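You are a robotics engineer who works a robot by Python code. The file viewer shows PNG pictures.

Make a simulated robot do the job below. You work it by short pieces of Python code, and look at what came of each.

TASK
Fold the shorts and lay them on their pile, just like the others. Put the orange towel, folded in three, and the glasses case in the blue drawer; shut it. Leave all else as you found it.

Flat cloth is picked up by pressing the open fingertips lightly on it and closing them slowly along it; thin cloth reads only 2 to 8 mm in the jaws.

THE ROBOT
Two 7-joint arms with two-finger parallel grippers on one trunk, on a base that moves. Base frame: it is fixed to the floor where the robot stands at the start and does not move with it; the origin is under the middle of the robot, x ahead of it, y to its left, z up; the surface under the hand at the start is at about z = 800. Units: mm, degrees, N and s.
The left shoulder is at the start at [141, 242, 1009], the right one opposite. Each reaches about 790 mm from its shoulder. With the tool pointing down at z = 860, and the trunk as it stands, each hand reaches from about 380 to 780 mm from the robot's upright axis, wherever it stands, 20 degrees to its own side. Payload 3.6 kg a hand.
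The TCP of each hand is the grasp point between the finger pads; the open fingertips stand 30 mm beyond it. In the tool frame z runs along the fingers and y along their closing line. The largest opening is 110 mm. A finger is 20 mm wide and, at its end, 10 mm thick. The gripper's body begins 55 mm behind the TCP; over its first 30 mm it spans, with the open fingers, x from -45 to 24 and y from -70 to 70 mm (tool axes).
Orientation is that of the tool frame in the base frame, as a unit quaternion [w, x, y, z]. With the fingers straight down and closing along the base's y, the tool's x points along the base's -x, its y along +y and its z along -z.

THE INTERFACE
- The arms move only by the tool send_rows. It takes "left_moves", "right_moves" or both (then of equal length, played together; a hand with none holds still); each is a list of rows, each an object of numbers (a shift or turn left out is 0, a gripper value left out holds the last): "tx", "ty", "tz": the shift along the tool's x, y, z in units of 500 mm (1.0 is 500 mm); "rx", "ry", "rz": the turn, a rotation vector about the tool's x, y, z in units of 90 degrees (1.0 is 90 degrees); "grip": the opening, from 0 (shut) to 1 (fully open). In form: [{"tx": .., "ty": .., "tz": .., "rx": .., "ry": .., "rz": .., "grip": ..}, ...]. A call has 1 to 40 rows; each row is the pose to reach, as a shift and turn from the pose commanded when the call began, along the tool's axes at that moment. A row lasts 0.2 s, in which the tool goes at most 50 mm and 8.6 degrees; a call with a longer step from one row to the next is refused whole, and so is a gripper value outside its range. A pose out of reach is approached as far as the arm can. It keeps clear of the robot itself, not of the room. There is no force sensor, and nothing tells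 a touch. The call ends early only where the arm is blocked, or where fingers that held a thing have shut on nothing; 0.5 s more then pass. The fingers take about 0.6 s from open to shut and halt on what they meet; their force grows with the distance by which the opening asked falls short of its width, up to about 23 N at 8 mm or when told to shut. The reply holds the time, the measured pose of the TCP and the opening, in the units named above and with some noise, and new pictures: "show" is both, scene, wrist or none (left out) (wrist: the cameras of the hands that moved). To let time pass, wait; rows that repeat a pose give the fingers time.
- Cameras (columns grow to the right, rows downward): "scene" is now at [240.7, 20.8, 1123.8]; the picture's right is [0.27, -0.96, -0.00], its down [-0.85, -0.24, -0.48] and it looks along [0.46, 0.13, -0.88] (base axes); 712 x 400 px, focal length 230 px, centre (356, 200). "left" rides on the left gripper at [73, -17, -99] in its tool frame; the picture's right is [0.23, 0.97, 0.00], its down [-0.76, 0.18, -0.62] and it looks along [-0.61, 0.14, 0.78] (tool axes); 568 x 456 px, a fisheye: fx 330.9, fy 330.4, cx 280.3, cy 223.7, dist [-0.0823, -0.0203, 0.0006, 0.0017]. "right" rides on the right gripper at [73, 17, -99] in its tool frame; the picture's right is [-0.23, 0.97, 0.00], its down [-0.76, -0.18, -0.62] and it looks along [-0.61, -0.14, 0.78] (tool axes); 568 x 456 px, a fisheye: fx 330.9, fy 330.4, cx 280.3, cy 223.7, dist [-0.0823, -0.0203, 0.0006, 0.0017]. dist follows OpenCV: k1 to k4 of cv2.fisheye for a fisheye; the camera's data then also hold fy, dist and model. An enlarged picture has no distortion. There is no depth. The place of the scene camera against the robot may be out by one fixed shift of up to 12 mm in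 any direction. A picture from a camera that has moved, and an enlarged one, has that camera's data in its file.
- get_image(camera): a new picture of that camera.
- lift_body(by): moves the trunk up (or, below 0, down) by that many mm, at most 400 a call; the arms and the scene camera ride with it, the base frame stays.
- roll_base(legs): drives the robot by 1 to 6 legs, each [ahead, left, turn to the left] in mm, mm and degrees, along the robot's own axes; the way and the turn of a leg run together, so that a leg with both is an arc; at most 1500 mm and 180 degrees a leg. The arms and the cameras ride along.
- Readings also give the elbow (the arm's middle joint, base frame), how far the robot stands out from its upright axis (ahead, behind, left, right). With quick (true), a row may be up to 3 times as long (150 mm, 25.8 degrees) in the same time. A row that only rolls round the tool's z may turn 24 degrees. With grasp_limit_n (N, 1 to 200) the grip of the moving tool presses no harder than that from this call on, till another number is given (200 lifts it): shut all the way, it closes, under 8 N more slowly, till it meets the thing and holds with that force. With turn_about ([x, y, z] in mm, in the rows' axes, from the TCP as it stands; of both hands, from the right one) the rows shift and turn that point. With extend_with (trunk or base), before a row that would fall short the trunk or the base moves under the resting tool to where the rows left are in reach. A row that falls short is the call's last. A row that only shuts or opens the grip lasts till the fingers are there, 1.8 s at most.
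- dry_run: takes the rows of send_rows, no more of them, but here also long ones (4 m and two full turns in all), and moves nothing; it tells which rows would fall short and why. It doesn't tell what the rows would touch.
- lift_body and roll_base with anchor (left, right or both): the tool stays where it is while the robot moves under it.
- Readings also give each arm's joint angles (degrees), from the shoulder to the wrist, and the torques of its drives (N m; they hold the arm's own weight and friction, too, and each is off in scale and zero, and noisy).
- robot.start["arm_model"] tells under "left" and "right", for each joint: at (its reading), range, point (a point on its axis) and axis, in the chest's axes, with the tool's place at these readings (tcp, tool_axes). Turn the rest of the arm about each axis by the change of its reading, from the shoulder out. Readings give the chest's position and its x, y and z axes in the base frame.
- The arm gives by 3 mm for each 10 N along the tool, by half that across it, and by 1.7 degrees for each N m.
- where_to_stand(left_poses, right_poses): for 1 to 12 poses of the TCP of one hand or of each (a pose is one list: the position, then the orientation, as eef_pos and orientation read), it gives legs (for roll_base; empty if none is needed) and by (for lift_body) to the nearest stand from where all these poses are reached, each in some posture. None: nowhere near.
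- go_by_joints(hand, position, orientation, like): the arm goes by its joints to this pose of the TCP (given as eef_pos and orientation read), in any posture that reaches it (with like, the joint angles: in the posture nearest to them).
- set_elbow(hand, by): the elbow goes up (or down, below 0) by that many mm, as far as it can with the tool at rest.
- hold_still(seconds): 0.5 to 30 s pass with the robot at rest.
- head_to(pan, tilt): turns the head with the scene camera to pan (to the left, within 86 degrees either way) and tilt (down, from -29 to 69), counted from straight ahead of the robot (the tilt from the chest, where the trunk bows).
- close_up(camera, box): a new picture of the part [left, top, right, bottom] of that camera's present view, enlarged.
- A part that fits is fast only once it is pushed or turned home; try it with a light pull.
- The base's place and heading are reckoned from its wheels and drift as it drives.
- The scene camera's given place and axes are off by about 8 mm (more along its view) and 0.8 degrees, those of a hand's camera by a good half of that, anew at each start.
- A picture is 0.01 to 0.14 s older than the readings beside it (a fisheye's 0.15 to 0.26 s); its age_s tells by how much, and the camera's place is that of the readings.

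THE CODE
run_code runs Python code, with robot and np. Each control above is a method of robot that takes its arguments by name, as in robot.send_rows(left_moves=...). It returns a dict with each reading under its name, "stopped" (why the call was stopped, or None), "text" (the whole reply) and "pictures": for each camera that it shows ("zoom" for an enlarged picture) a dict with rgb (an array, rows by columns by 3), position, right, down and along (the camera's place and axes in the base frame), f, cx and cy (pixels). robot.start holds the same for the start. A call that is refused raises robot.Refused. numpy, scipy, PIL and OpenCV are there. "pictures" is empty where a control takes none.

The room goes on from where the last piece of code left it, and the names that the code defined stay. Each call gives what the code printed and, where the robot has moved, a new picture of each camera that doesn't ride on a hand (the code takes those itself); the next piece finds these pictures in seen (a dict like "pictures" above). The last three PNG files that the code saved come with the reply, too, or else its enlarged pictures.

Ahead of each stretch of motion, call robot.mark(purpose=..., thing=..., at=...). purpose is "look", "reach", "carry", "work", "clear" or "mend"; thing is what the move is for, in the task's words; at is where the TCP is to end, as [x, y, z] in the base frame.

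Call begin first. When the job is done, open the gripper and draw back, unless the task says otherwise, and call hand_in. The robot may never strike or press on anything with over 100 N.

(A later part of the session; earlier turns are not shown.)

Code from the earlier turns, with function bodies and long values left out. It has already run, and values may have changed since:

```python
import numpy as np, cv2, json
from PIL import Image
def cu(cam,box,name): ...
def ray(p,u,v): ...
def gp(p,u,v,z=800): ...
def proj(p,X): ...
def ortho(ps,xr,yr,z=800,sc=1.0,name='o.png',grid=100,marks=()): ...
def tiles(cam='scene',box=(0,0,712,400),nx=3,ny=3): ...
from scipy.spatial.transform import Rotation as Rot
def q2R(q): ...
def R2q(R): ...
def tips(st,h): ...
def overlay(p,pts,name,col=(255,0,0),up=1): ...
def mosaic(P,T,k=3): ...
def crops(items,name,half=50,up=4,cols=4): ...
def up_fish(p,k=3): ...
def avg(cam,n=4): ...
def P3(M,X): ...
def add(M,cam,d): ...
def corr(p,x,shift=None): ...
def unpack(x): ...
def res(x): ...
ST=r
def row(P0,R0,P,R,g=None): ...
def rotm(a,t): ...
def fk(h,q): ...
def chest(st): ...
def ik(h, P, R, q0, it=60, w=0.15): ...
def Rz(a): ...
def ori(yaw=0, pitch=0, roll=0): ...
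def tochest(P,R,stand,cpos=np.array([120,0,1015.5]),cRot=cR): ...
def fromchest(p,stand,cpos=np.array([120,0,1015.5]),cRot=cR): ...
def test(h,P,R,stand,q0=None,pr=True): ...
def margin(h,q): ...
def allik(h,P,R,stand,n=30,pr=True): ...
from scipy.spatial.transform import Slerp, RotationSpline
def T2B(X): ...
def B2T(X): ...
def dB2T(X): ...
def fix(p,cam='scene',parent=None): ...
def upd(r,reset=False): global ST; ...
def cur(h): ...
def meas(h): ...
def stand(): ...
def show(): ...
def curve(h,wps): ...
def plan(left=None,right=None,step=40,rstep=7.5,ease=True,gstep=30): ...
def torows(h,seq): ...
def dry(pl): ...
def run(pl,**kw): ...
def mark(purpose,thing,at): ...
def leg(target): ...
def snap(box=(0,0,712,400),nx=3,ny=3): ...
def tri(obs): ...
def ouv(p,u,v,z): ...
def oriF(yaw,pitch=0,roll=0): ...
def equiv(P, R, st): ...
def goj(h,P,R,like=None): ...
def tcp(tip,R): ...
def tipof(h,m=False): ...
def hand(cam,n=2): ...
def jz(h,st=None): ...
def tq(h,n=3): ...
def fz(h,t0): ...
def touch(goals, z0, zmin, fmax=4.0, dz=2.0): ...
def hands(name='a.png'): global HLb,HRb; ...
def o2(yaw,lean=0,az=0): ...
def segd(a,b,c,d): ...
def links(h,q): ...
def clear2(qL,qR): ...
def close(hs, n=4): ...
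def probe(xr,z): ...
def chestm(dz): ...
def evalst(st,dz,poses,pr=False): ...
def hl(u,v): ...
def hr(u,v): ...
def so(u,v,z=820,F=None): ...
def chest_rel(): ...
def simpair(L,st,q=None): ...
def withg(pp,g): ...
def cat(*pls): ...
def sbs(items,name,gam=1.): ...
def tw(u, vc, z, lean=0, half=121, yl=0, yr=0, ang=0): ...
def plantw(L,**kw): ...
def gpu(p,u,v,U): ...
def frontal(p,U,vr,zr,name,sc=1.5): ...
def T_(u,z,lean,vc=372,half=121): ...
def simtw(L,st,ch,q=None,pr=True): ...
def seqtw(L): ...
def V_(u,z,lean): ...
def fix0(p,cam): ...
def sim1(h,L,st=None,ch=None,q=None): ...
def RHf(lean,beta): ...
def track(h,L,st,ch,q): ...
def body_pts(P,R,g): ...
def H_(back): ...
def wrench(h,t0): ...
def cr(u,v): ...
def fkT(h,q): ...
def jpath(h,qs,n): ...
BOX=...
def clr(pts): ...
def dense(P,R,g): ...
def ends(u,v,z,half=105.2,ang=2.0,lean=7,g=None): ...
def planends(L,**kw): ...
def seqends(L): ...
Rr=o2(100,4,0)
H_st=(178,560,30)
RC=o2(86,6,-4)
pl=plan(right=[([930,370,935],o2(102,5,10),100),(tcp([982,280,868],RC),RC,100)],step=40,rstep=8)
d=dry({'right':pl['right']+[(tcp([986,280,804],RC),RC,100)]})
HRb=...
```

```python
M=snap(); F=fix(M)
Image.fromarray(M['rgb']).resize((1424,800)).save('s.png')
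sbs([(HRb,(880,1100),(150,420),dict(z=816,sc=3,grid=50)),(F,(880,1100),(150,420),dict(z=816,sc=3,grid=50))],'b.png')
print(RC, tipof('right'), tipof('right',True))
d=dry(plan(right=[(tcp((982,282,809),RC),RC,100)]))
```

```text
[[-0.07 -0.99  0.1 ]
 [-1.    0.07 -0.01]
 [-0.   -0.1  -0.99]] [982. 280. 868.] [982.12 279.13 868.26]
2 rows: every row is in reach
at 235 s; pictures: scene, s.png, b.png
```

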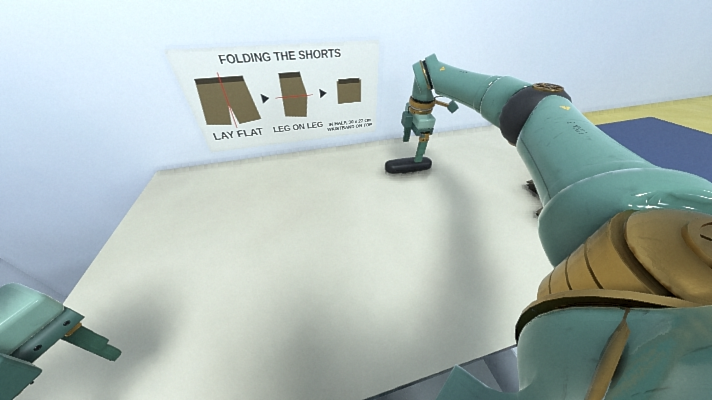

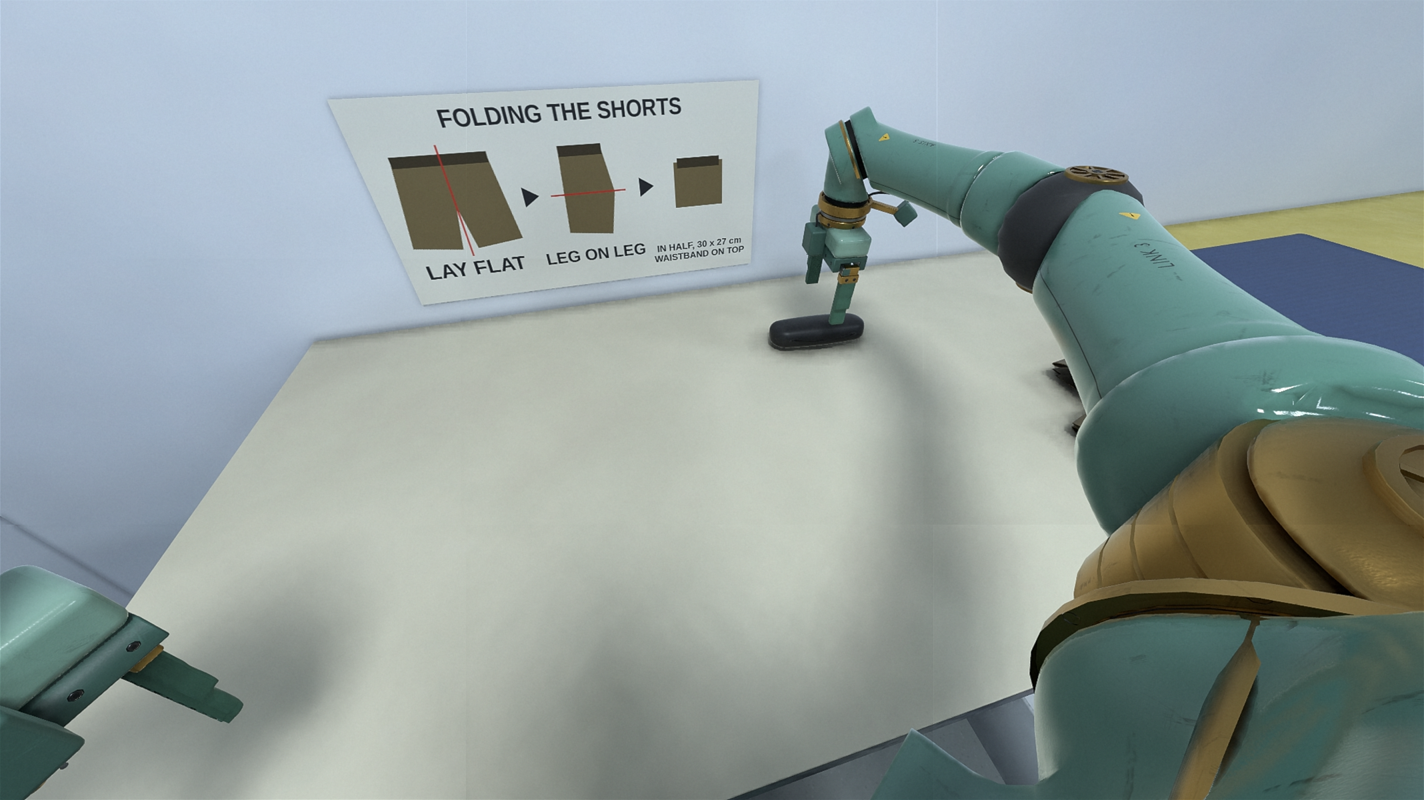

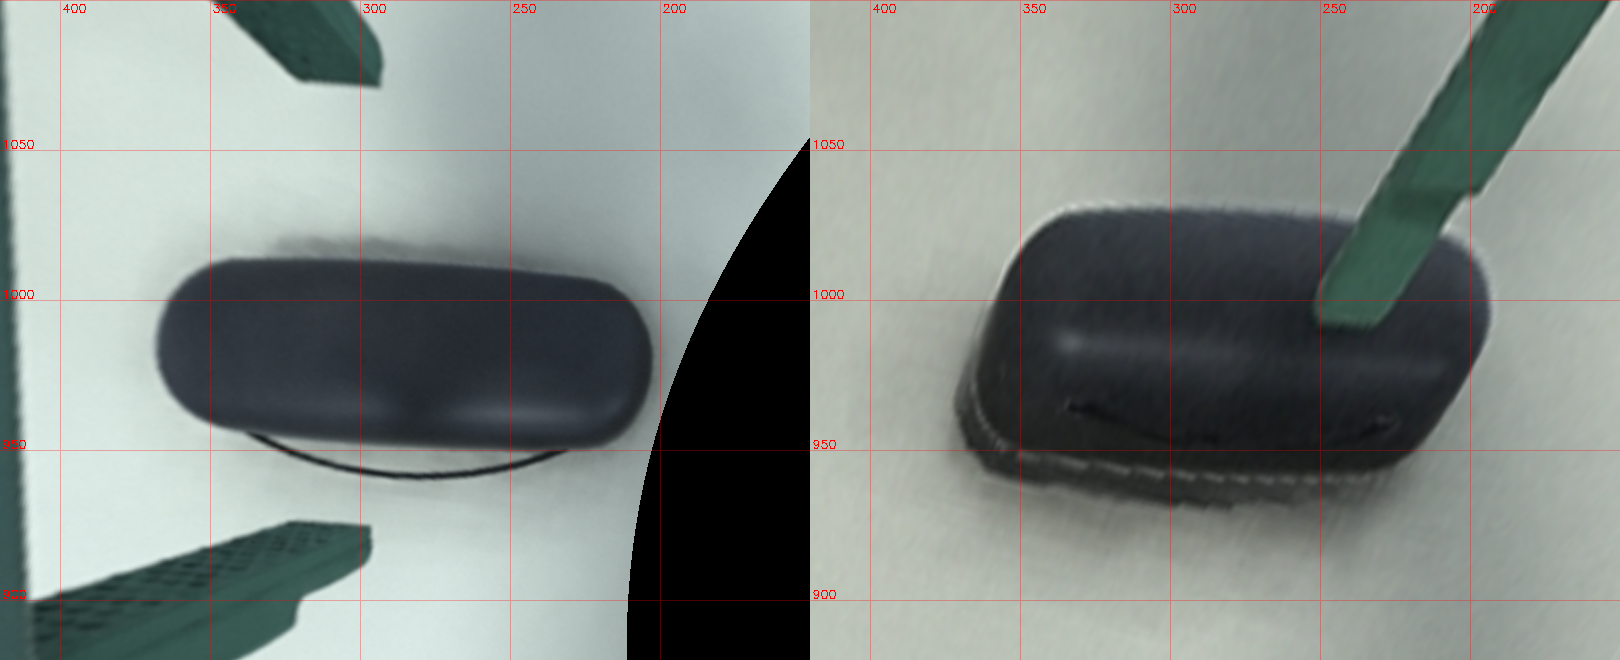

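```python
Pg=tcp((981,284,810),RC)
mark('reach','glasses case',Pg)
pl=plan(right=[(tcp((981,283.5,835),RC),RC,100),(Pg,RC,96)],step=25)
r=run(pl)
r=run({'right':[(Pg,RC,0)]},grasp_limit_n=15)
print(r['text'][:600])
show()
HR=hand('right'); Image.fromarray(HR['rgb']).save('a.png')
```

```text
time: 237.1
left_eef_pos: [384.4, 955.4, 935.2]
left_orientation: [0.001, 0.833, 0.553, 0.0]
left_opening: 69.5
left_joint angles: [102.3, 34.2, -78.7, 117.4, 135.9, -123.8, -24.7]
left_joint torques: [11.14, -0.22, 7.03, -0.34, -0.04, -0.08, 0.01]
left_elbow: [162.0, 1135.1, 1075.1]
right_eef_pos: [926.5, 422.1, 839.7]
right_orientation: [-0.037, 0.733, -0.679, 0.034]
right_opening: 70.6
right_joint angles: [97.6, 65.9, -90.0, 48.5, -117.3, 92.8, 78.8]
right_joint torques: [12.38, 0.93, 4.76, -0.48, -0.04, -0.01, 0.05]
right_elbow: [628.9, 346.9, 1062.0]
right joints allow a turn about the to
t 237.1 stand [185.7 566.8  29.9] chest [175.7, 644.8, 1085.5] head [-44.9, 39.9]
left [518.3 889.9 935.2] cmd [517.9 890.2 935.3] z [ 0. -0. -1.] y [ 0.86 -0.52  0.  ] open 69.5 q [102.0, 34.0, -79.0, 117.0, 136.0, -124.0, -25.0] tq [11.14, -0.22, 7.03, -0.34, -0.04, -0.08, 0.01]
right [977.7 283.9 839.7] cmd [977.9 284.2 839.8] z [ 0.1  -0.01 -0.99] y [-0.99  0.07 -0.1 ] open 70.6 q [98.0, 66.0, -90.0, 48.0, -117.0, 93.0, 79.0] tq [12.38, 0.93, 4.76, -0.48, -0.04, -0.01, 0.05]
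at 237 s; pictures: scene, a.png
```

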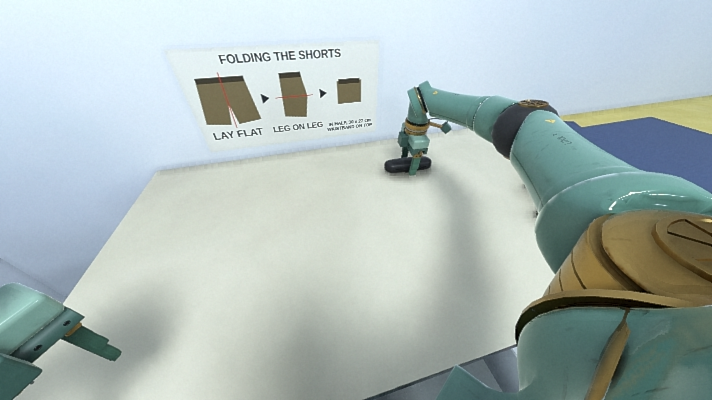

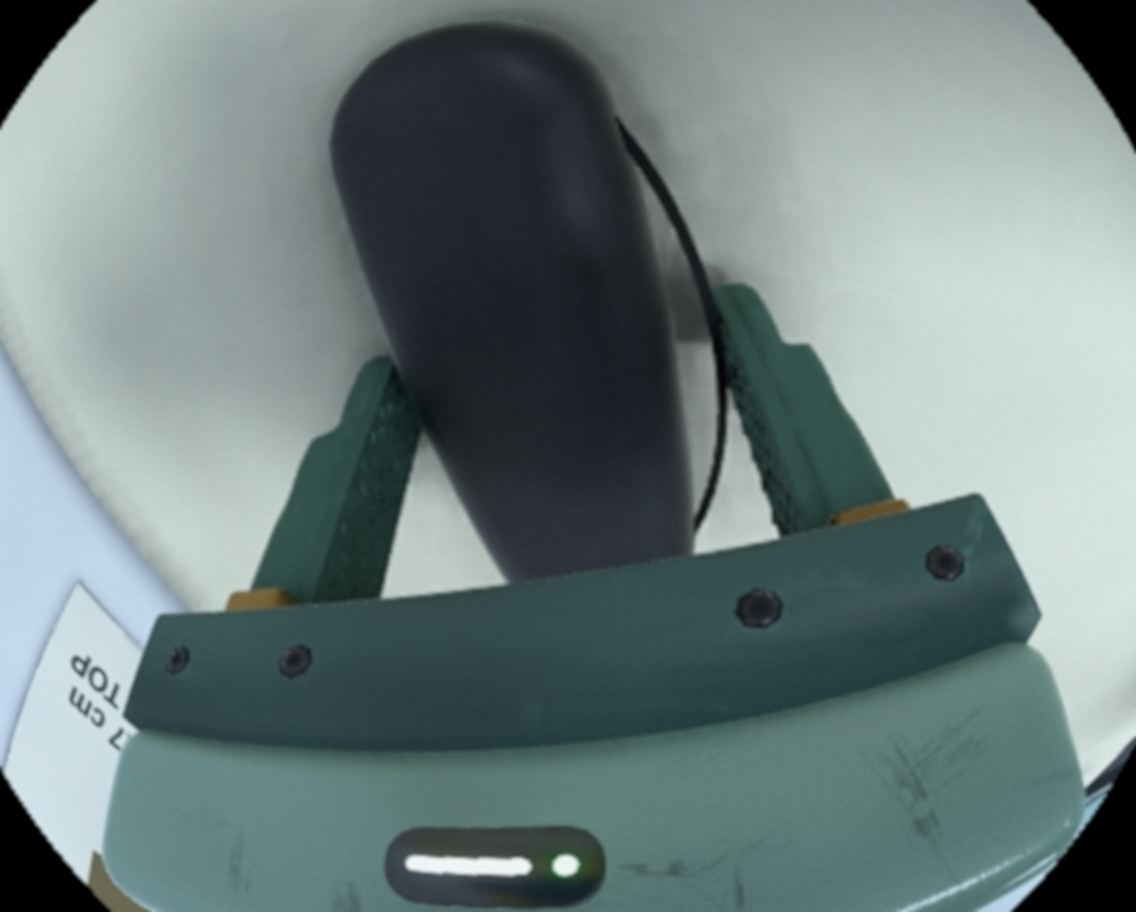

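```python
print(r['text'][600:])
p=cu('scene',[370,130,450,190],'b.png')
im=Image.open('b.png'); im=im.resize((im.width*2,im.height*2)); a=np.array(im).astype(float)/255; Image.fromarray((255*a**.55).astype(np.uint8)).save('b.png')
HR=hand('right',4); a=HR['rgb'].astype(float)/255; Image.fromarray((255*a**.55).astype(np.uint8)).save('a.png')
r2=robot.get_image(camera='right'); print(r2['text'][:400])
```

```text
ol's z of: [90.0, -250.0]
trunk travel left (down, up): [-199.0, 564.0]
robot x, y, heading: [101.9, 587.7, 38.2]
stands out: [600.0, 310.0, 460.0, 710.0]
chest position: [175.7, 644.8, 1085.5]
chest axes: [[0.76, 0.5985, -0.2534], [-0.6187, 0.7857, 0.0003], [0.1993, 0.1566, 0.9673]]
head pan, tilt: [-44.9, 39.9]
taken
at 237 s; pictures: b.png, a.png
```

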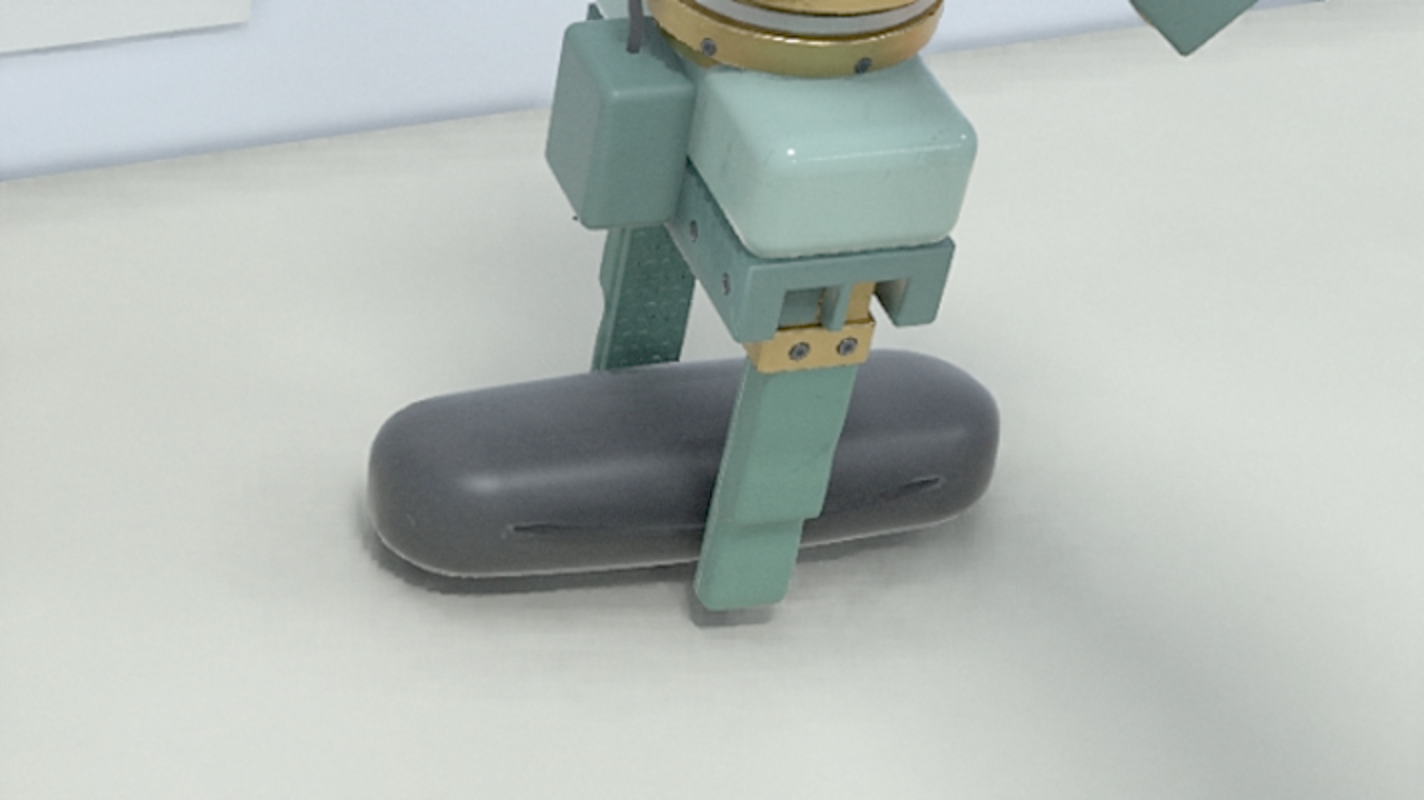

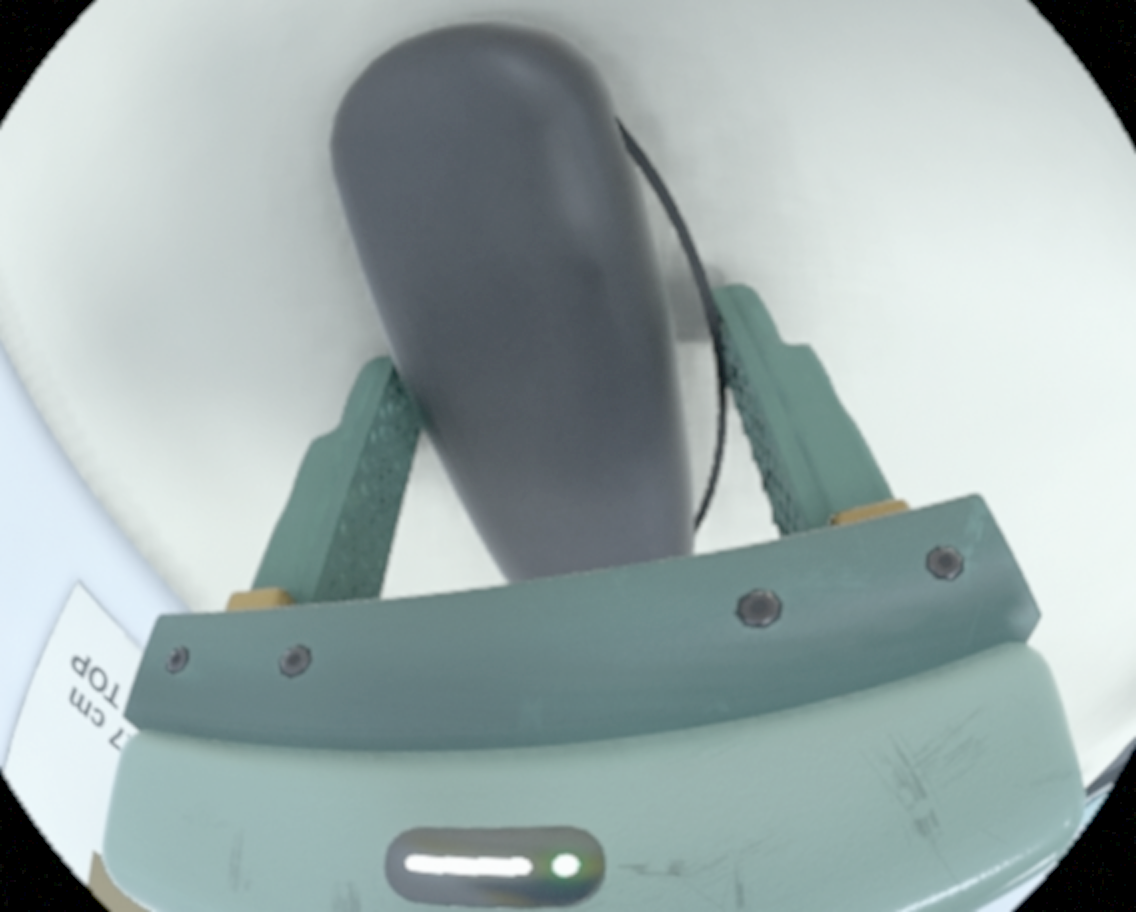

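```python
print([ (j['range']) for j in robot.start['arm_model']['right']['joints']] if 'joints' in robot.start['arm_model']['right'] else robot.start['arm_model']['right'])
print(BOX); print(chest_rel())
```

```text
{'at': [105.87, 40.71, -77.94, 120.31, -130.74, 124.07, -144.05], 'range': [[-66.0, 170.0], [-23.0, 147.0], [-147.0, 147.0], [2.0, 144.0], [-164.0, 164.0], [-164.0, 164.0], [-172.0, 172.0]], 'point': [[19.3, -173.8, 0.1], [19.3, -241.8, 0.1], [87.5, -302.8, 19.5], [262.9, -423.7, 75.8], [299.8, -339.9, 106.8], [321.8, -150.1, 149.9], [340.1, -150.1, 98.0]], 'axis': [[0.0, -1.0, -0.0001], [0.2741, 0.0001, -0.9617], [0.729, -0.6522, 0.2077], [-0.3991, -0.1585, 0.9031], [0.1121, 0.9691, 0.2196], [-0.3154, 0.6983, -0.6426], [0.334, -0.0003, -0.9426]], 'slides': [False, False, False, False, False, False, False], 'tcp': [385.2, -150.1, -29.2], 'tool_axes': [[-0.9426, -0.005, -0.334], [-0.0046, 1.0, -0.002], [0.334, -0.0003, -0.9426]]}
[((180, 460), (-228, 316), (620, 768)), ((138, 182), (-38, 130), (680, 696)), ((450, 1200), (-1500, 1080), (770, 800)), ((485, 800), (-240, 60), (800, 868)), ((450, 625), (222, 530), (800, 825))]
(array([  93.31,   -0.77, 1085.5 ]), array([[ 0.97, -0.  ,  0.25],
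       [ 0.  ,  1.  , -0.  ],
       [-0.25,  0.  ,  0.97]]))
at 237 s; pictures: none, as the robot has not moved
```

```python
def rel2(P,R,stA,stB):
    # pose P,R at stand stA -> same pose against the robot at stand stB
    Z=Rz(stB[2]-stA[2]); return Z@(np.array(P,float)-[stA[0],stA[1],0])+[stB[0],stB[1],0], Z@R
st0=stand(); ch0=chest_rel()
for vs in (150,230,310):
  for yaw in (180,0):
    print('==== vs',vs,'yaw',yaw)
    sF=(-125,vs,0.9)
    RP=o2(yaw+0.9,6,-90 if yaw==180 else 90)
    Pc,Rc=rel2(tcp((315,-138,880),RP),RP,sF,st0)
    P0,R0,_=cur('right'); sl=Slerp([0,1],Rot.from_matrix(np.array([R0,Rc])))
    q=ST['right_joint angles']
    for s in np.linspace(0,1,8):
        q,e,r_,p=ik('right',*tochest(P0+(Pc-P0)*s+[0,0,60*np.sin(np.pi*s)**.5*0],sl(s).as_matrix(),st0,*ch0),q,it=40)
    q=sim1('right',[(tcp((315,-138,z),RP),RP) for z in (880,760,644)],sF,ch0,q)
    RQ=o2(yaw,30,0); RQ0=o2(yaw,15,0)
    q=sim1('right',[(tcp((315,-138,810),RP),RP),(tcp((170,0,810),RQ0),RQ0),(tcp((175,30,740),RQ0),RQ0),(tcp((320,30,740),o2(yaw,22,0)),o2(yaw,22,0)),(tcp((458,30,740),RQ),RQ)],sF,ch0,q)
```

```text
==== vs 150 yaw 180
[ 315. -135.  910.] [ 118.   64. -102.  126. -125.  112.   25.] 0 0 elb [ 155. -356. 1113.] wr [ 315. -115. 1099.]
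[ 315. -135.  790.] [ 100.   62. -105.  122. -134.   96.   34.] 0 0 elb [ 166. -350. 1059.] wr [ 315. -115.  979.]
[ 315. -135.  674.] [  85.   55. -108.  110. -141.   81.   41.] 0 0 elb [ 180. -329. 1004.] wr [ 315. -115.  863.]
[ 315. -135.  840.] [ 108.   63. -104.  125. -130.  103.   30.] 0 0 elb [ 161. -354. 1082.] wr [ 315. -115. 1029.]
[162.   0. 839.] [ 118.   35. -123.  144. -152.   98.  101.] 108 18 elb [ 259. -245. 1129.] wr [ 198.   11. 1008.]
[167.  30. 769.] [ 108.   18. -132.  144. -164.   95.  112.] 33 5 elb [ 296. -164. 1077.] wr [140.  39. 941.]
[309.  30. 768.] [ 107.   31. -123.  130. -158.   86.   88.] 0 0 elb [ 274. -226. 1075.] wr [238.  30. 944.]
[443.  30. 766.] [ 105.   29. -119.  107. -153.   73.   76.] 0 0 elb [ 278. -216. 1066.] wr [348.  30. 931.]
==== vs 150 yaw 0
[ 315. -141.  910.] [  58.   58.  -29.  124. -156.  148.  172.] 0 1 elb [ 134. -347.  970.] wr [ 315. -161. 1099.]
[ 315. -141.  790.] [  35.   51.  -23.  121. -164.  133.  172.] 3 2 elb [  91. -326.  899.] wr [ 315. -161.  979.]
[ 315. -141.  674.] [  25.   45.  -26.  109. -164.  112.  172.] 10 5 elb [  60. -299.  857.] wr [ 315. -161.  863.]
[ 315. -141.  840.] [  43.   54.  -24.  124. -162.  140.  172.] 0 0 elb [ 109. -336.  925.] wr [ 315. -161. 1029.]
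[162.   0. 839.] [  41.   41.  -42.  144. -164.  156.  172.] 25 45 elb [ 123. -278.  866.] wr [ 213.  -37. 1001.]
[167.  30. 769.] [  27.   39.  -49.  144. -164.  136.  172.] 75 55 elb [  65. -271.  835.] wr [169. -19. 934.]
[309.  30. 768.] [  41.   37.  -50.  138. -164.  125.  172.] 109 50 elb [ 126. -257.  852.] wr [220.  -8. 965.]
[443.  30. 766.] [  48.   28.  -47.  114. -164.  107.  172.] 99 40 elb [ 166. -216.  853.] wr [327.   7. 945.]
==== vs 230 yaw 180
[ 315. -135.  910.] [ 114.   76.  -96.  122. -130.  117.    7.] 0 0 elb [  97. -305. 1093.] wr [ 315. -115. 1099.]
[ 315. -135.  790.] [  93.   74.  -97.  119. -135.   97.   18.] 0 0 elb [ 106. -301. 1054.] wr [ 315. -115.  979.]
[ 315. -135.  674.] [  78.   66. -100.  107. -139.   78.   27.] 0 0 elb [ 129. -282. 1009.] wr [ 315. -115.  863.]
[ 315. -135.  840.] [ 100.   76.  -95.  122. -133.  105.   14.] 0 0 elb [ 100. -304. 1070.] wr [ 315. -115. 1029.]
[162.   0. 839.] [  90.   80. -101.  144. -164.  107.   58.] 148 26 elb [  73. -312. 1055.] wr [205. -65. 982.]
[167.  30. 769.] [ 117.   37. -147.  144. -164.   85.  109.] 72 15 elb [ 252. -182. 1110.] wr [175.  31. 930.]
[309.  30. 768.] [  97.   53. -114.  135. -164.   87.   69.] 0 0 elb [ 201. -240. 1041.] wr [238.  30. 944.]
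[443.  30. 766.] [  98.   45. -111.  111. -156.   72.   64.] 0 0 elb [ 231. -209. 1044.] wr [348.  30. 931.]
==== vs 230 yaw 0
[ 315. -141.  910.] [  55.   75.  -29.  118. -136.  128.  172.] 0 0 elb [  76. -307. 1023.] wr [ 315. -161. 1099.]
[ 315. -141.  790.] [  28.   64.  -17.  115. -148.  117.  172.] 0 0 elb [  56. -287.  948.] wr [ 315. -161.  979.]
[ 315. -141.  674.] [  21.   54.  -20.  103. -155.  103.  170.] 0 0 elb [  43. -255.  892.] wr [ 315. -161.  863.]
[ 315. -141.  840.] [  36.   69.  -19.  118. -143.  122.  172.] 0 0 elb [  65. -297.  977.] wr [ 315. -161. 1029.]
[162.   0. 839.] [   7.   52.   -7.  144. -164.  142.  172.] 58 29 elb [  -3. -253.  883.] wr [199. -66. 971.]
[167.  30. 769.] [   2.   47.  -22.  144. -164.  125.  172.] 66 40 elb [ -29. -232.  859.] wr [162. -21. 910.]
[309.  30. 768.] [  28.   44.  -34.  140. -164.  120.  172.] 90 38 elb [  71. -216.  858.] wr [223.   9. 958.]
[443.  30. 766.] [  42.   35.  -37.  115. -164.  104.  172.] 78 30 elb [ 135. -175.  856.] wr [334.  18. 940.]
==== vs 310 yaw 180
[ 315. -135.  910.] [ 103.   85.  -85.  115. -134.  119.  -11.] 0 0 elb [  53. -238. 1081.] wr [ 315. -115. 1099.]
[ 315. -135.  790.] [  83.   82.  -86.  111. -133.   94.    3.] 0 0 elb [  63. -235. 1056.] wr [ 315. -115.  979.]
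[ 315. -135.  674.] [  71.   73.  -91.  100. -133.   74.   13.] 0 0 elb [  93. -220. 1016.] wr [ 315. -115.  863.]
[ 315. -135.  840.] [  89.   84.  -83.  114. -133.  104.   -2.] 0 0 elb [  55. -237. 1067.] wr [ 315. -115. 1029.]
[162.   0. 839.] [  54.  111.  -68.  144. -147.   73.   49.] 149 21 elb [ -52. -232. 1155.] wr [ 158.  -92. 1013.]
[167.  30. 769.] [  53.   85.  -84.  144. -164.   88.   56.] 73 17 elb [  32. -239. 1041.] wr [154.  -6. 918.]
[309.  30. 768.] [  77.   72.  -91.  135. -162.   82.   50.] 0 0 elb [ 106. -216. 1021.] wr [238.  30. 944.]
[443.  30. 766.] [  89.   59.  -99.  111. -154.   68.   50.] 0 0 elb [ 173. -180. 1027.] wr [348.  30. 931.]
==== vs 310 yaw 0
[ 315. -141.  910.] [  82.   87.  -63.  109. -121.  112.  164.] 0 0 elb [  37. -241. 1077.] wr [ 315. -161. 1099.]
[ 315. -141.  790.] [  54.   84.  -54.  105. -119.   89.  172.] 0 1 elb [  44. -238. 1048.] wr [ 315. -161.  979.]
[ 315. -141.  674.] [  22.   64.  -24.   94. -138.   90.  166.] 0 0 elb [  39. -206.  939.] wr [ 315. -161.  863.]
[ 315. -141.  840.] [  25.   79.  -11.  108. -130.  110.  164.] 0 0 elb [  35. -235. 1022.] wr [ 315. -161. 1029.]
[162.   0. 839.] [ -25.   50.   29.  144. -164.  127.  172.] 80 17 elb [-106. -180.  917.] wr [156. -72. 975.]
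[167.  30. 769.] [ -21.   47.    6.  144. -164.  114.  172.] 55 23 elb [-104. -163.  893.] wr [143. -14. 912.]
[309.  30. 768.] [  14.   49.  -15.  137. -164.  112.  172.] 60 23 elb [  21. -160.  869.] wr [230.  23. 951.]
[443.  30. 766.] [  35.   41.  -26.  112. -164.   99.  172.] 51 19 elb [ 105. -124.  862.] wr [342.  26. 935.]
at 237 s; pictures: none, as the robot has not moved
```

```python
for us,vs in ((-200,150),(-220,200),(-240,260),(-240,330)):
    yaw=180
    print('==== ',us,vs)
    sF=(us,vs,0.9)
    RP=o2(yaw+0.9,6,-90)
    Pc,Rc=rel2(tcp((315,-138,880),RP),RP,sF,st0); print('carry pose here',Pc.round(0))
    P0,R0,_=cur('right'); sl=Slerp([0,1],Rot.from_matrix(np.array([R0,Rc])))
    q=ST['right_joint angles']
    for s in np.linspace(0,1,8):
        q,e,r_,p=ik('right',*tochest(P0+(Pc-P0)*s,sl(s).as_matrix(),st0,*ch0),q,it=40)
    q=sim1('right',[(tcp((315,-138,z),RP),RP) for z in (880,644)],sF,ch0,q)
    RQ=o2(yaw,30,0); RQ0=o2(yaw,12,0)
    q=sim1('right',[(tcp((315,-138,800),RP),RP),(tcp((160,0,795),RQ0),RQ0),(tcp((170,30,745),RQ0),RQ0),(tcp((320,30,745),o2(yaw,22,0)),o2(yaw,22,0)),(tcp((458,30,745),RQ),RQ)],sF,ch0,q)
```

```text
====  -200 150
carry pose here [774. 567. 910.]
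[ 315. -135.  910.] [ 119.   55. -105.  108. -121.  108.   17.] 0 0 elb [ 118. -326. 1124.] wr [ 315. -115. 1099.]
[ 315. -135.  674.] [  88.   47. -108.   93. -131.   78.   31.] 0 0 elb [ 141. -296. 1006.] wr [ 315. -115.  863.]
[ 315. -135.  830.] [ 108.   54. -106.  107. -125.   98.   23.] 0 0 elb [ 126. -324. 1085.] wr [ 315. -115. 1019.]
[154.   0. 824.] [ 111.   41. -116.  144. -145.   94.   82.] 16 3 elb [ 172. -271. 1095.] wr [ 127.    1. 1007.]
[164.  30. 774.] [ 106.   31. -121.  138. -151.   89.   89.] 0 0 elb [ 198. -228. 1070.] wr [124.  30. 960.]
[309.  30. 773.] [ 106.   32. -117.  116. -148.   79.   75.] 0 0 elb [ 197. -228. 1073.] wr [238.  30. 949.]
[443.  30. 771.] [ 103.   25. -115.   88. -142.   65.   64.] 0 0 elb [ 211. -193. 1060.] wr [348.  30. 936.]
====  -220 200
carry pose here [816. 533. 910.]
[ 315. -135.  910.] [ 118.   58. -105.  101. -123.  109.    7.] 0 0 elb [  84. -288. 1118.] wr [ 315. -115. 1099.]
[ 315. -135.  674.] [  87.   50. -105.   86. -127.   77.   21.] 0 0 elb [ 108. -259. 1006.] wr [ 315. -115.  863.]
[ 315. -135.  830.] [ 107.   58. -104.  100. -125.   98.   13.] 0 0 elb [  90. -286. 1081.] wr [ 315. -115. 1019.]
[154.   0. 824.] [ 105.   56. -110.  144. -147.   96.   65.] 11 2 elb [  95. -282. 1072.] wr [ 123.   -1. 1008.]
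[164.  30. 774.] [ 101.   46. -116.  139. -153.   90.   74.] 0 0 elb [ 133. -244. 1053.] wr [124.  30. 960.]
[309.  30. 773.] [ 103.   41. -113.  115. -148.   77.   65.] 0 0 elb [ 150. -223. 1060.] wr [238.  30. 949.]
[443.  30. 771.] [ 101.   31. -112.   86. -140.   62.   56.] 0 0 elb [ 178. -174. 1052.] wr [348.  30. 936.]
====  -240 260
carry pose here [863. 491. 910.]
[ 315. -135.  910.] [ 118.   61. -105.   92. -124.  109.   -5.] 0 0 elb [  53. -237. 1113.] wr [ 315. -115. 1099.]
[ 315. -135.  674.] [  85.   52. -102.   76. -123.   76.    8.] 0 0 elb [  80. -206. 1004.] wr [ 315. -115.  863.]
[ 315. -135.  830.] [ 106.   60. -103.   91. -124.   98.    1.] 0 0 elb [  58. -235. 1078.] wr [ 315. -115. 1019.]
[154.   0. 824.] [  96.   71.  -98.  142. -145.   95.   47.] 0 0 elb [   6. -265. 1056.] wr [ 114.   -0. 1010.]
[164.  30. 774.] [  93.   61. -106.  137. -152.   89.   57.] 0 0 elb [  49. -238. 1038.] wr [124.  30. 960.]
[309.  30. 773.] [  98.   51. -107.  112. -146.   75.   52.] 0 0 elb [  95. -202. 1047.] wr [238.  30. 949.]
[443.  30. 771.] [  98.   37. -107.   81. -136.   59.   45.] 0 0 elb [ 142. -142. 1042.] wr [348.  30. 936.]
====  -240 330
carry pose here [896. 429. 910.]
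[ 315. -135.  910.] [ 117.   66. -104.   84. -126.  109.  -17.] 0 0 elb [  33. -181. 1106.] wr [ 315. -115. 1099.]
[ 315. -135.  674.] [  83.   56.  -98.   68. -119.   74.   -4.] 0 0 elb [  64. -149. 1003.] wr [ 315. -115.  863.]
[ 315. -135.  830.] [ 104.   65. -101.   83. -124.   97.  -11.] 0 0 elb [  38. -179. 1074.] wr [ 315. -115. 1019.]
[154.   0. 824.] [  80.   85.  -82.  139. -140.   89.   32.] 0 0 elb [ -68. -219. 1062.] wr [ 114.   -0. 1010.]
[164.  30. 774.] [  78.   76.  -89.  135. -149.   86.   41.] 0 0 elb [ -27. -205. 1035.] wr [124.  30. 960.]
[309.  30. 773.] [  91.   62.  -98.  111. -143.   72.   40.] 0 0 elb [  47. -170. 1036.] wr [238.  30. 949.]
[443.  30. 771.] [  95.   45. -102.   80. -132.   56.   35.] 0 0 elb [ 114. -109. 1035.] wr [348.  30. 936.]
at 237 s; pictures: none, as the robot has not moved
```

```python
for us,vs,hd,vp in ((-135,370,0.9,-80),(-140,400,0.9,-60),(-140,420,-5,-40),(-140,420,0.9,-40)):
    yaw=180
    print('==== ',us,vs,hd,vp)
    sF=(us,vs,hd)
    RP=o2(yaw+0.9,6,-90)
    Pc,Rc=rel2(tcp((315,-138,880),RP),RP,sF,st0); print('carry pose here',Pc.round(0))
    P0,R0,_=cur('right'); sl=Slerp([0,1],Rot.from_matrix(np.array([R0,Rc])))
    q=ST['right_joint angles']
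    for s in np.linspace(0,1,8):
        q,e,r_,p=ik('right',*tochest(P0+(Pc-P0)*s,sl(s).as_matrix(),st0,*ch0),q,it=40)
    q=sim1('right',[(tcp((315,-138,z),RP),RP) for z in (880,644)],sF,ch0,q)
    RQ=o2(yaw,30,0); RQ0=o2(yaw,12,0)
    q=sim1('right',[(tcp((315,-138,800),RP),RP),(tcp((160,vp,795),RQ0),RQ0),(tcp((165,vp,745),RQ0),RQ0),(tcp((320,vp,745),o2(yaw,22,0)),o2(yaw,22,0)),(tcp((458,vp,745),RQ),RQ)],sF,ch0,q)
```

```text
====  -135 370 0.9 -80
carry pose here [824. 343. 910.]
[ 315. -135.  910.] [  98.   87.  -80.  104. -135.  118.  -22.] 0 0 elb [  33. -180. 1080.] wr [ 315. -115. 1099.]
[ 315. -135.  674.] [  70.   75.  -89.   89. -126.   71.    1.] 0 0 elb [  76. -163. 1019.] wr [ 315. -115.  863.]
[ 315. -135.  830.] [  84.   86.  -79.  103. -130.  100.  -12.] 0 0 elb [  37. -179. 1067.] wr [ 315. -115. 1019.]
[154. -80. 824.] [  57.  121.  -78.  141. -120.   49.   18.] 0 0 elb [-103. -153. 1187.] wr [ 114.  -80. 1010.]
[159. -80. 774.] [  47.  114.  -79.  136. -131.   43.   31.] 0 0 elb [ -63. -169. 1167.] wr [119. -80. 960.]
[309. -80. 773.] [  43.   93.  -57.  119. -131.   53.   25.] 0 0 elb [   3. -183. 1083.] wr [238. -80. 949.]
[443. -80. 771.] [  68.   74.  -71.   96. -132.   55.   16.] 0 0 elb [  83. -161. 1019.] wr [348. -80. 936.]
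====  -140 400 0.9 -60
carry pose here [843. 320. 910.]
[ 315. -135.  910.] [  99.   87.  -80.   98. -135.  117.  -28.] 0 0 elb [  28. -150. 1080.] wr [ 315. -115. 1099.]
[ 315. -135.  674.] [  70.   75.  -88.   83. -122.   70.   -5.] 0 0 elb [  72. -133. 1019.] wr [ 315. -115.  863.]
[ 315. -135.  830.] [  84.   86.  -79.   97. -129.   99.  -17.] 0 0 elb [  32. -149. 1067.] wr [ 315. -115. 1019.]
[154. -60. 824.] [  56.  121.  -77.  138. -117.   49.   15.] 0 0 elb [-106. -124. 1187.] wr [ 114.  -60. 1010.]
[159. -60. 774.] [  45.  114.  -77.  134. -128.   41.   29.] 0 0 elb [ -65. -138. 1169.] wr [119. -60. 960.]
[309. -60. 773.] [  41.   93.  -55.  116. -129.   52.   23.] 0 0 elb [  -2. -153. 1083.] wr [238. -60. 949.]
[443. -60. 771.] [  68.   73.  -71.   93. -130.   55.   13.] 0 0 elb [  79. -130. 1018.] wr [348. -60. 936.]
====  -140 420 -5 -40
carry pose here [876. 372. 910.]
[ 315. -135.  910.] [ 113.   76.  -97.   91. -131.  112.  -28.] 0 0 elb [  26. -135. 1092.] wr [ 315. -115. 1099.]
[ 315. -135.  674.] [  78.   65.  -94.   75. -121.   71.  -11.] 0 0 elb [  65. -114. 1009.] wr [ 315. -115.  863.]
[ 315. -135.  830.] [  99.   75.  -94.   90. -127.   98.  -20.] 0 0 elb [  30. -134. 1067.] wr [ 315. -115. 1019.]
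[154. -40. 824.] [  61.  110.  -73.  137. -122.   62.   13.] 0 0 elb [-128. -129. 1142.] wr [ 114.  -40. 1010.]
[159. -40. 774.] [  44.  105.  -66.  133. -129.   52.   24.] 0 0 elb [ -92. -137. 1133.] wr [119. -40. 960.]
[309. -40. 773.] [  56.   82.  -63.  113. -134.   64.   15.] 0 0 elb [ -19. -140. 1037.] wr [238. -40. 949.]
[443. -40. 771.] [  81.   64.  -84.   88. -128.   55.   13.] 0 0 elb [  79. -110. 1018.] wr [348. -40. 936.]
====  -140 420 0.9 -40
carry pose here [853. 302. 910.]
[ 315. -135.  910.] [  98.   87.  -79.   95. -135.  116.  -31.] 0 0 elb [  27. -130. 1080.] wr [ 315. -115. 1099.]
[ 315. -135.  674.] [  69.   75.  -87.   79. -120.   69.  -10.] 0 0 elb [  71. -113. 1018.] wr [ 315. -115.  863.]
[ 315. -135.  830.] [  83.   86.  -78.   94. -128.   98.  -21.] 0 0 elb [  30. -129. 1067.] wr [ 315. -115. 1019.]
[154. -40. 824.] [  56.  121.  -77.  138. -117.   49.   15.] 0 0 elb [-106. -104. 1187.] wr [ 114.  -40. 1010.]
[159. -40. 774.] [  45.  114.  -77.  134. -128.   41.   29.] 0 0 elb [ -65. -118. 1170.] wr [119. -40. 960.]
[309. -40. 773.] [  41.   93.  -55.  116. -129.   52.   23.] 0 0 elb [  -2. -133. 1083.] wr [238. -40. 949.]
[443. -40. 771.] [  68.   73.  -71.   93. -130.   55.   13.] 0 0 elb [  79. -110. 1018.] wr [348. -40. 936.]
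at 237 s; pictures: none, as the robot has not moved
```

```python
for us,vs,hd,vp in ((-135,180,0.9,90),(-135,240,0.9,110),(-135,300,-8,110),(-135,340,-15,110)):
    print('==== ',us,vs,hd,vp)
    sF=(us,vs,hd)
    Pl,Rl=rel2(*cur('left')[:2],st0,sF); print('left idle',Pl.round(0),np.degrees(np.arctan2(-Rl[1,0],-Rl[0,0])).round(0))
    for yaw,az in ((180,0),(165,-15)):
        RQ=o2(yaw,30,az); RQ0=o2(yaw,15,az); RQ1=o2(yaw,22,az)
        q=sim1('left',[(Pl,Rl),(tcp((150,vp+40,810),RQ0),RQ0),(tcp((160,vp,745),RQ0),RQ0),(tcp((320,vp,745),RQ1),RQ1),(tcp((458,vp,745),RQ),RQ)],sF,ch0)
    RP=o2(180.9,6,-90)
    Pc,Rc=rel2(tcp((315,-138,880),RP),RP,sF,st0); print('carry pose here',Pc.round(0))
    P0,R0,_=cur('right'); sl=Slerp([0,1],Rot.from_matrix(np.array([R0,Rc])))
    q=ST['right_joint angles']
    for s in np.linspace(0,1,8):
        q,e,r_,p=ik('right',*tochest(P0+(Pc-P0)*s,sl(s).as_matrix(),st0,*ch0),q,it=40)
    q=sim1('right',[(tcp((315,-138,z),RP),RP) for z in (880,644)],sF,ch0,q)
```

```text
====  -135 180 0.9 90
left idle [312. 302. 935.] -150.0
[312. 302. 935.] [ 116.   35.  -94.  117.  133. -106.  -35.] 0 0 elb [ 238.  582. 1131.] wr [ 312.  302. 1125.]
[142. 130. 839.] [ 108.  -10. -103.  127.  108. -107.   -8.] 0 0 elb [ 276.  344. 1091.] wr [  93.  130. 1023.]
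[152.  90. 774.] [  89.  -13. -106.  114.   98. -116.  -13.] 0 0 elb [259. 331. 991.] wr [103.  90. 958.]
[309.  90. 773.] [  86.   -4.  -97.   96.   85. -111.  -43.] 0 0 elb [265. 377. 976.] wr [238.  90. 949.]
[443.  90. 771.] [ 80.  -6. -86.  71.  65. -98. -71.] 0 0 elb [254. 363. 956.] wr [348.  90. 936.]
[312. 302. 935.] [ 116.   35.  -94.  117.  133. -106.  -35.] 0 0 elb [ 238.  582. 1131.] wr [ 312.  302. 1125.]
[142. 132. 839.] [ 106.   -7. -103.  130.  103. -105.  -24.] 0 0 elb [ 280.  359. 1082.] wr [  95.  145. 1023.]
[152.  92. 774.] [  87.  -10. -105.  117.   93. -114.  -29.] 0 0 elb [261. 347. 982.] wr [105. 105. 958.]
[309.  93. 773.] [  83.    0.  -94.  100.   79. -106.  -61.] 0 0 elb [262. 400. 962.] wr [240. 111. 949.]
[444.  94. 771.] [ 79.  -1. -85.  77.  64. -90. -89.] 0 0 elb [256. 391. 950.] wr [352. 118. 936.]
carry pose here [732. 510. 910.]
[ 315. -135.  910.] [ 118.   68. -101.  123. -126.  114.   17.] 0 0 elb [ 128. -336. 1107.] wr [ 315. -115. 1099.]
[ 315. -135.  674.] [  83.   59. -105.  107. -139.   80.   35.] 0 0 elb [ 156. -310. 1006.] wr [ 315. -115.  863.]
====  -135 240 0.9 110
left idle [312. 362. 935.] -150.0
[312. 362. 935.] [ 116.   35.  -94.  117.  133. -106.  -35.] 0 0 elb [ 238.  642. 1131.] wr [ 312.  362. 1125.]
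[142. 150. 839.] [ 105.  -16. -102.  118.  109. -109.  -10.] 0 0 elb [ 267.  374. 1079.] wr [  93.  150. 1023.]
[152. 110. 774.] [  85.  -18. -104.  105.   98. -119.  -16.] 0 0 elb [244. 362. 978.] wr [103. 110. 958.]
[309. 110. 773.] [  83.  -11.  -95.   87.   84. -112.  -45.] 0 0 elb [253. 398. 968.] wr [238. 110. 949.]
[443. 110. 771.] [ 80. -15. -86.  60.  64. -96. -74.] 0 0 elb [243. 379. 961.] wr [348. 110. 936.]
[312. 362. 935.] [ 116.   35.  -94.  117.  133. -106.  -35.] 0 0 elb [ 238.  642. 1131.] wr [ 312.  362. 1125.]
[142. 152. 839.] [ 104.  -13. -101.  121.  105. -107.  -26.] 0 0 elb [ 272.  389. 1072.] wr [  95.  165. 1023.]
[152. 112. 774.] [  84.  -15. -103.  108.   93. -116.  -32.] 0 0 elb [246. 377. 970.] wr [105. 125. 958.]
[309. 113. 773.] [  81.   -7.  -93.   92.   79. -107.  -63.] 0 0 elb [254. 420. 958.] wr [240. 131. 949.]
[444. 114. 771.] [ 80.  -9. -85.  67.  63. -88. -90.] 0 0 elb [251. 409. 955.] wr [352. 138. 936.]
carry pose here [761. 457. 910.]
[ 315. -135.  910.] [ 114.   76.  -97.  119. -130.  117.    4.] 0 0 elb [  88. -295. 1094.] wr [ 315. -115. 1099.]
[ 315. -135.  674.] [  79.   66.  -99.  104. -137.   78.   25.] 0 0 elb [ 121. -272. 1010.] wr [ 315. -115.  863.]
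====  -135 300 -8 110
left idle [326. 351. 935.] -159.0
[326. 351. 935.] [ 116.   35.  -94.  117.  133. -106.  -35.] 0 0 elb [ 296.  639. 1131.] wr [ 325.  351. 1125.]
[142. 150. 839.] [ 105.  -17. -101.  111.  112. -111.   -6.] 0 0 elb [ 280.  365. 1076.] wr [  93.  150. 1023.]
[152. 110. 774.] [  85.  -20. -102.   97.   99. -119.  -13.] 0 0 elb [254. 356. 980.] wr [103. 110. 958.]
[309. 110. 773.] [  84.  -11.  -95.   82.   86. -112.  -40.] 0 0 elb [275. 396. 974.] wr [238. 110. 949.]
[443. 110. 771.] [ 81. -13. -85.  58.  65. -98. -68.] 0 0 elb [267. 386. 965.] wr [348. 110. 936.]
[326. 351. 935.] [ 116.   35.  -94.  117.  133. -106.  -35.] 0 0 elb [ 296.  639. 1131.] wr [ 325.  351. 1125.]
[142. 152. 839.] [ 104.  -15. -101.  115.  107. -108.  -21.] 0 0 elb [ 286.  377. 1070.] wr [  95.  165. 1023.]
[152. 112. 774.] [  84.  -17. -101.  101.   95. -116.  -29.] 0 0 elb [260. 369. 973.] wr [105. 125. 958.]
[309. 113. 773.] [  83.   -7.  -93.   88.   80. -107.  -57.] 0 0 elb [280. 418. 964.] wr [240. 131. 949.]
[444. 114. 771.] [ 80.  -7. -84.  66.  64. -91. -84.] 0 0 elb [277. 417. 958.] wr [352. 138. 936.]
carry pose here [808. 500. 910.]
[ 315. -135.  910.] [ 118.   65. -103.  107. -126.  110.   -4.] 0 0 elb [  57. -246. 1109.] wr [ 315. -115. 1099.]
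[ 315. -135.  674.] [  85.   56. -103.   92. -130.   76.   12.] 0 0 elb [  89. -223. 1007.] wr [ 315. -115.  863.]
====  -135 340 -15 110
left idle [329. 334. 935.] -166.0
[329. 334. 935.] [ 116.   35.  -94.  117.  133. -106.  -35.] 0 0 elb [ 334.  624. 1131.] wr [ 328.  335. 1125.]
[142. 150. 839.] [ 105.  -16. -101.  108.  113. -111.   -4.] 0 0 elb [ 288.  358. 1076.] wr [  93.  150. 1023.]
[152. 110. 774.] [  86.  -19. -101.   93.  100. -118.  -11.] 0 0 elb [262. 350. 984.] wr [103. 110. 958.]
[309. 110. 773.] [  86.   -9.  -94.   80.   87. -112.  -37.] 0 0 elb [291. 393. 980.] wr [238. 110. 949.]
[443. 110. 771.] [  82.  -10.  -84.   58.   67. -100.  -64.] 0 0 elb [284. 390. 968.] wr [348. 110. 936.]
[329. 334. 935.] [ 116.   35.  -94.  117.  133. -106.  -35.] 0 0 elb [ 334.  624. 1131.] wr [ 328.  335. 1125.]
[142. 152. 839.] [ 104.  -14. -100.  111.  108. -109.  -19.] 0 0 elb [ 295.  368. 1071.] wr [  95.  165. 1023.]
[152. 112. 774.] [  85.  -16. -100.   97.   96. -116.  -27.] 0 0 elb [269. 362. 978.] wr [105. 125. 958.]
[309. 113. 773.] [  84.   -5.  -93.   86.   82. -108.  -53.] 0 0 elb [298. 414. 970.] wr [240. 131. 949.]
[444. 114. 771.] [ 81.  -4. -83.  66.  64. -93. -79.] 0 0 elb [297. 422. 959.] wr [352. 138. 936.]
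carry pose here [840. 548. 910.]
[ 315. -135.  910.] [ 118.   55. -105.   95. -122.  106.  -10.] 0 0 elb [  41. -206. 1120.] wr [ 315. -115. 1099.]
[ 315. -135.  674.] [  87.   47. -105.   80. -125.   75.    3.] 0 0 elb [  71. -181. 1004.] wr [ 315. -115.  863.]
at 237 s; pictures: none, as the robot has not moved
```

```python
HR0=hand('right')
st0=stand(); sF=(-135,140,0.9)
RP=o2(180.9,4,-90)
Pc,Rc=rel2(tcp((315,-138,885),RP),RP,sF,st0); print(Pc)
mark('carry','glasses case',Pc)
P1=tcp((976,288,850),RC)
r=run(plan(right=[(tcp((981,284,822),RC),RC,0),(P1,RC,0)],step=14))
show()
HR=hand('right'); Image.fromarray(np.hstack([HR0['rgb'],HR['rgb']])).resize((1704,684)).save('a.png')
```

```text
[713.01 543.68 914.93]
t 238.2 stand [185.7 566.8  29.9] chest [176.1, 644.9, 1084.7] head [-44.9, 39.9]
left [518.3 890.  935.1] cmd [517.9 890.2 935.3] z [ 0. -0. -1.] y [ 0.86 -0.52  0.  ] open 69.5 q [102.0, 34.0, -79.0, 118.0, 136.0, -124.0, -25.0] tq [10.86, -0.13, 7.11, -0.29, -0.03, -0.09, 0.02]
right [972.6 288.2 879.7] cmd [972.9 288.2 879.8] z [ 0.11 -0.01 -0.99] y [-0.99  0.07 -0.11] open 70.2 q [107.0, 68.0, -96.0, 54.0, -119.0, 98.0, 80.0] tq [11.51, -1.42, 5.48, -0.79, -0.01, -0.11, 0.0]
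at 238 s; pictures: scene, a.png
```

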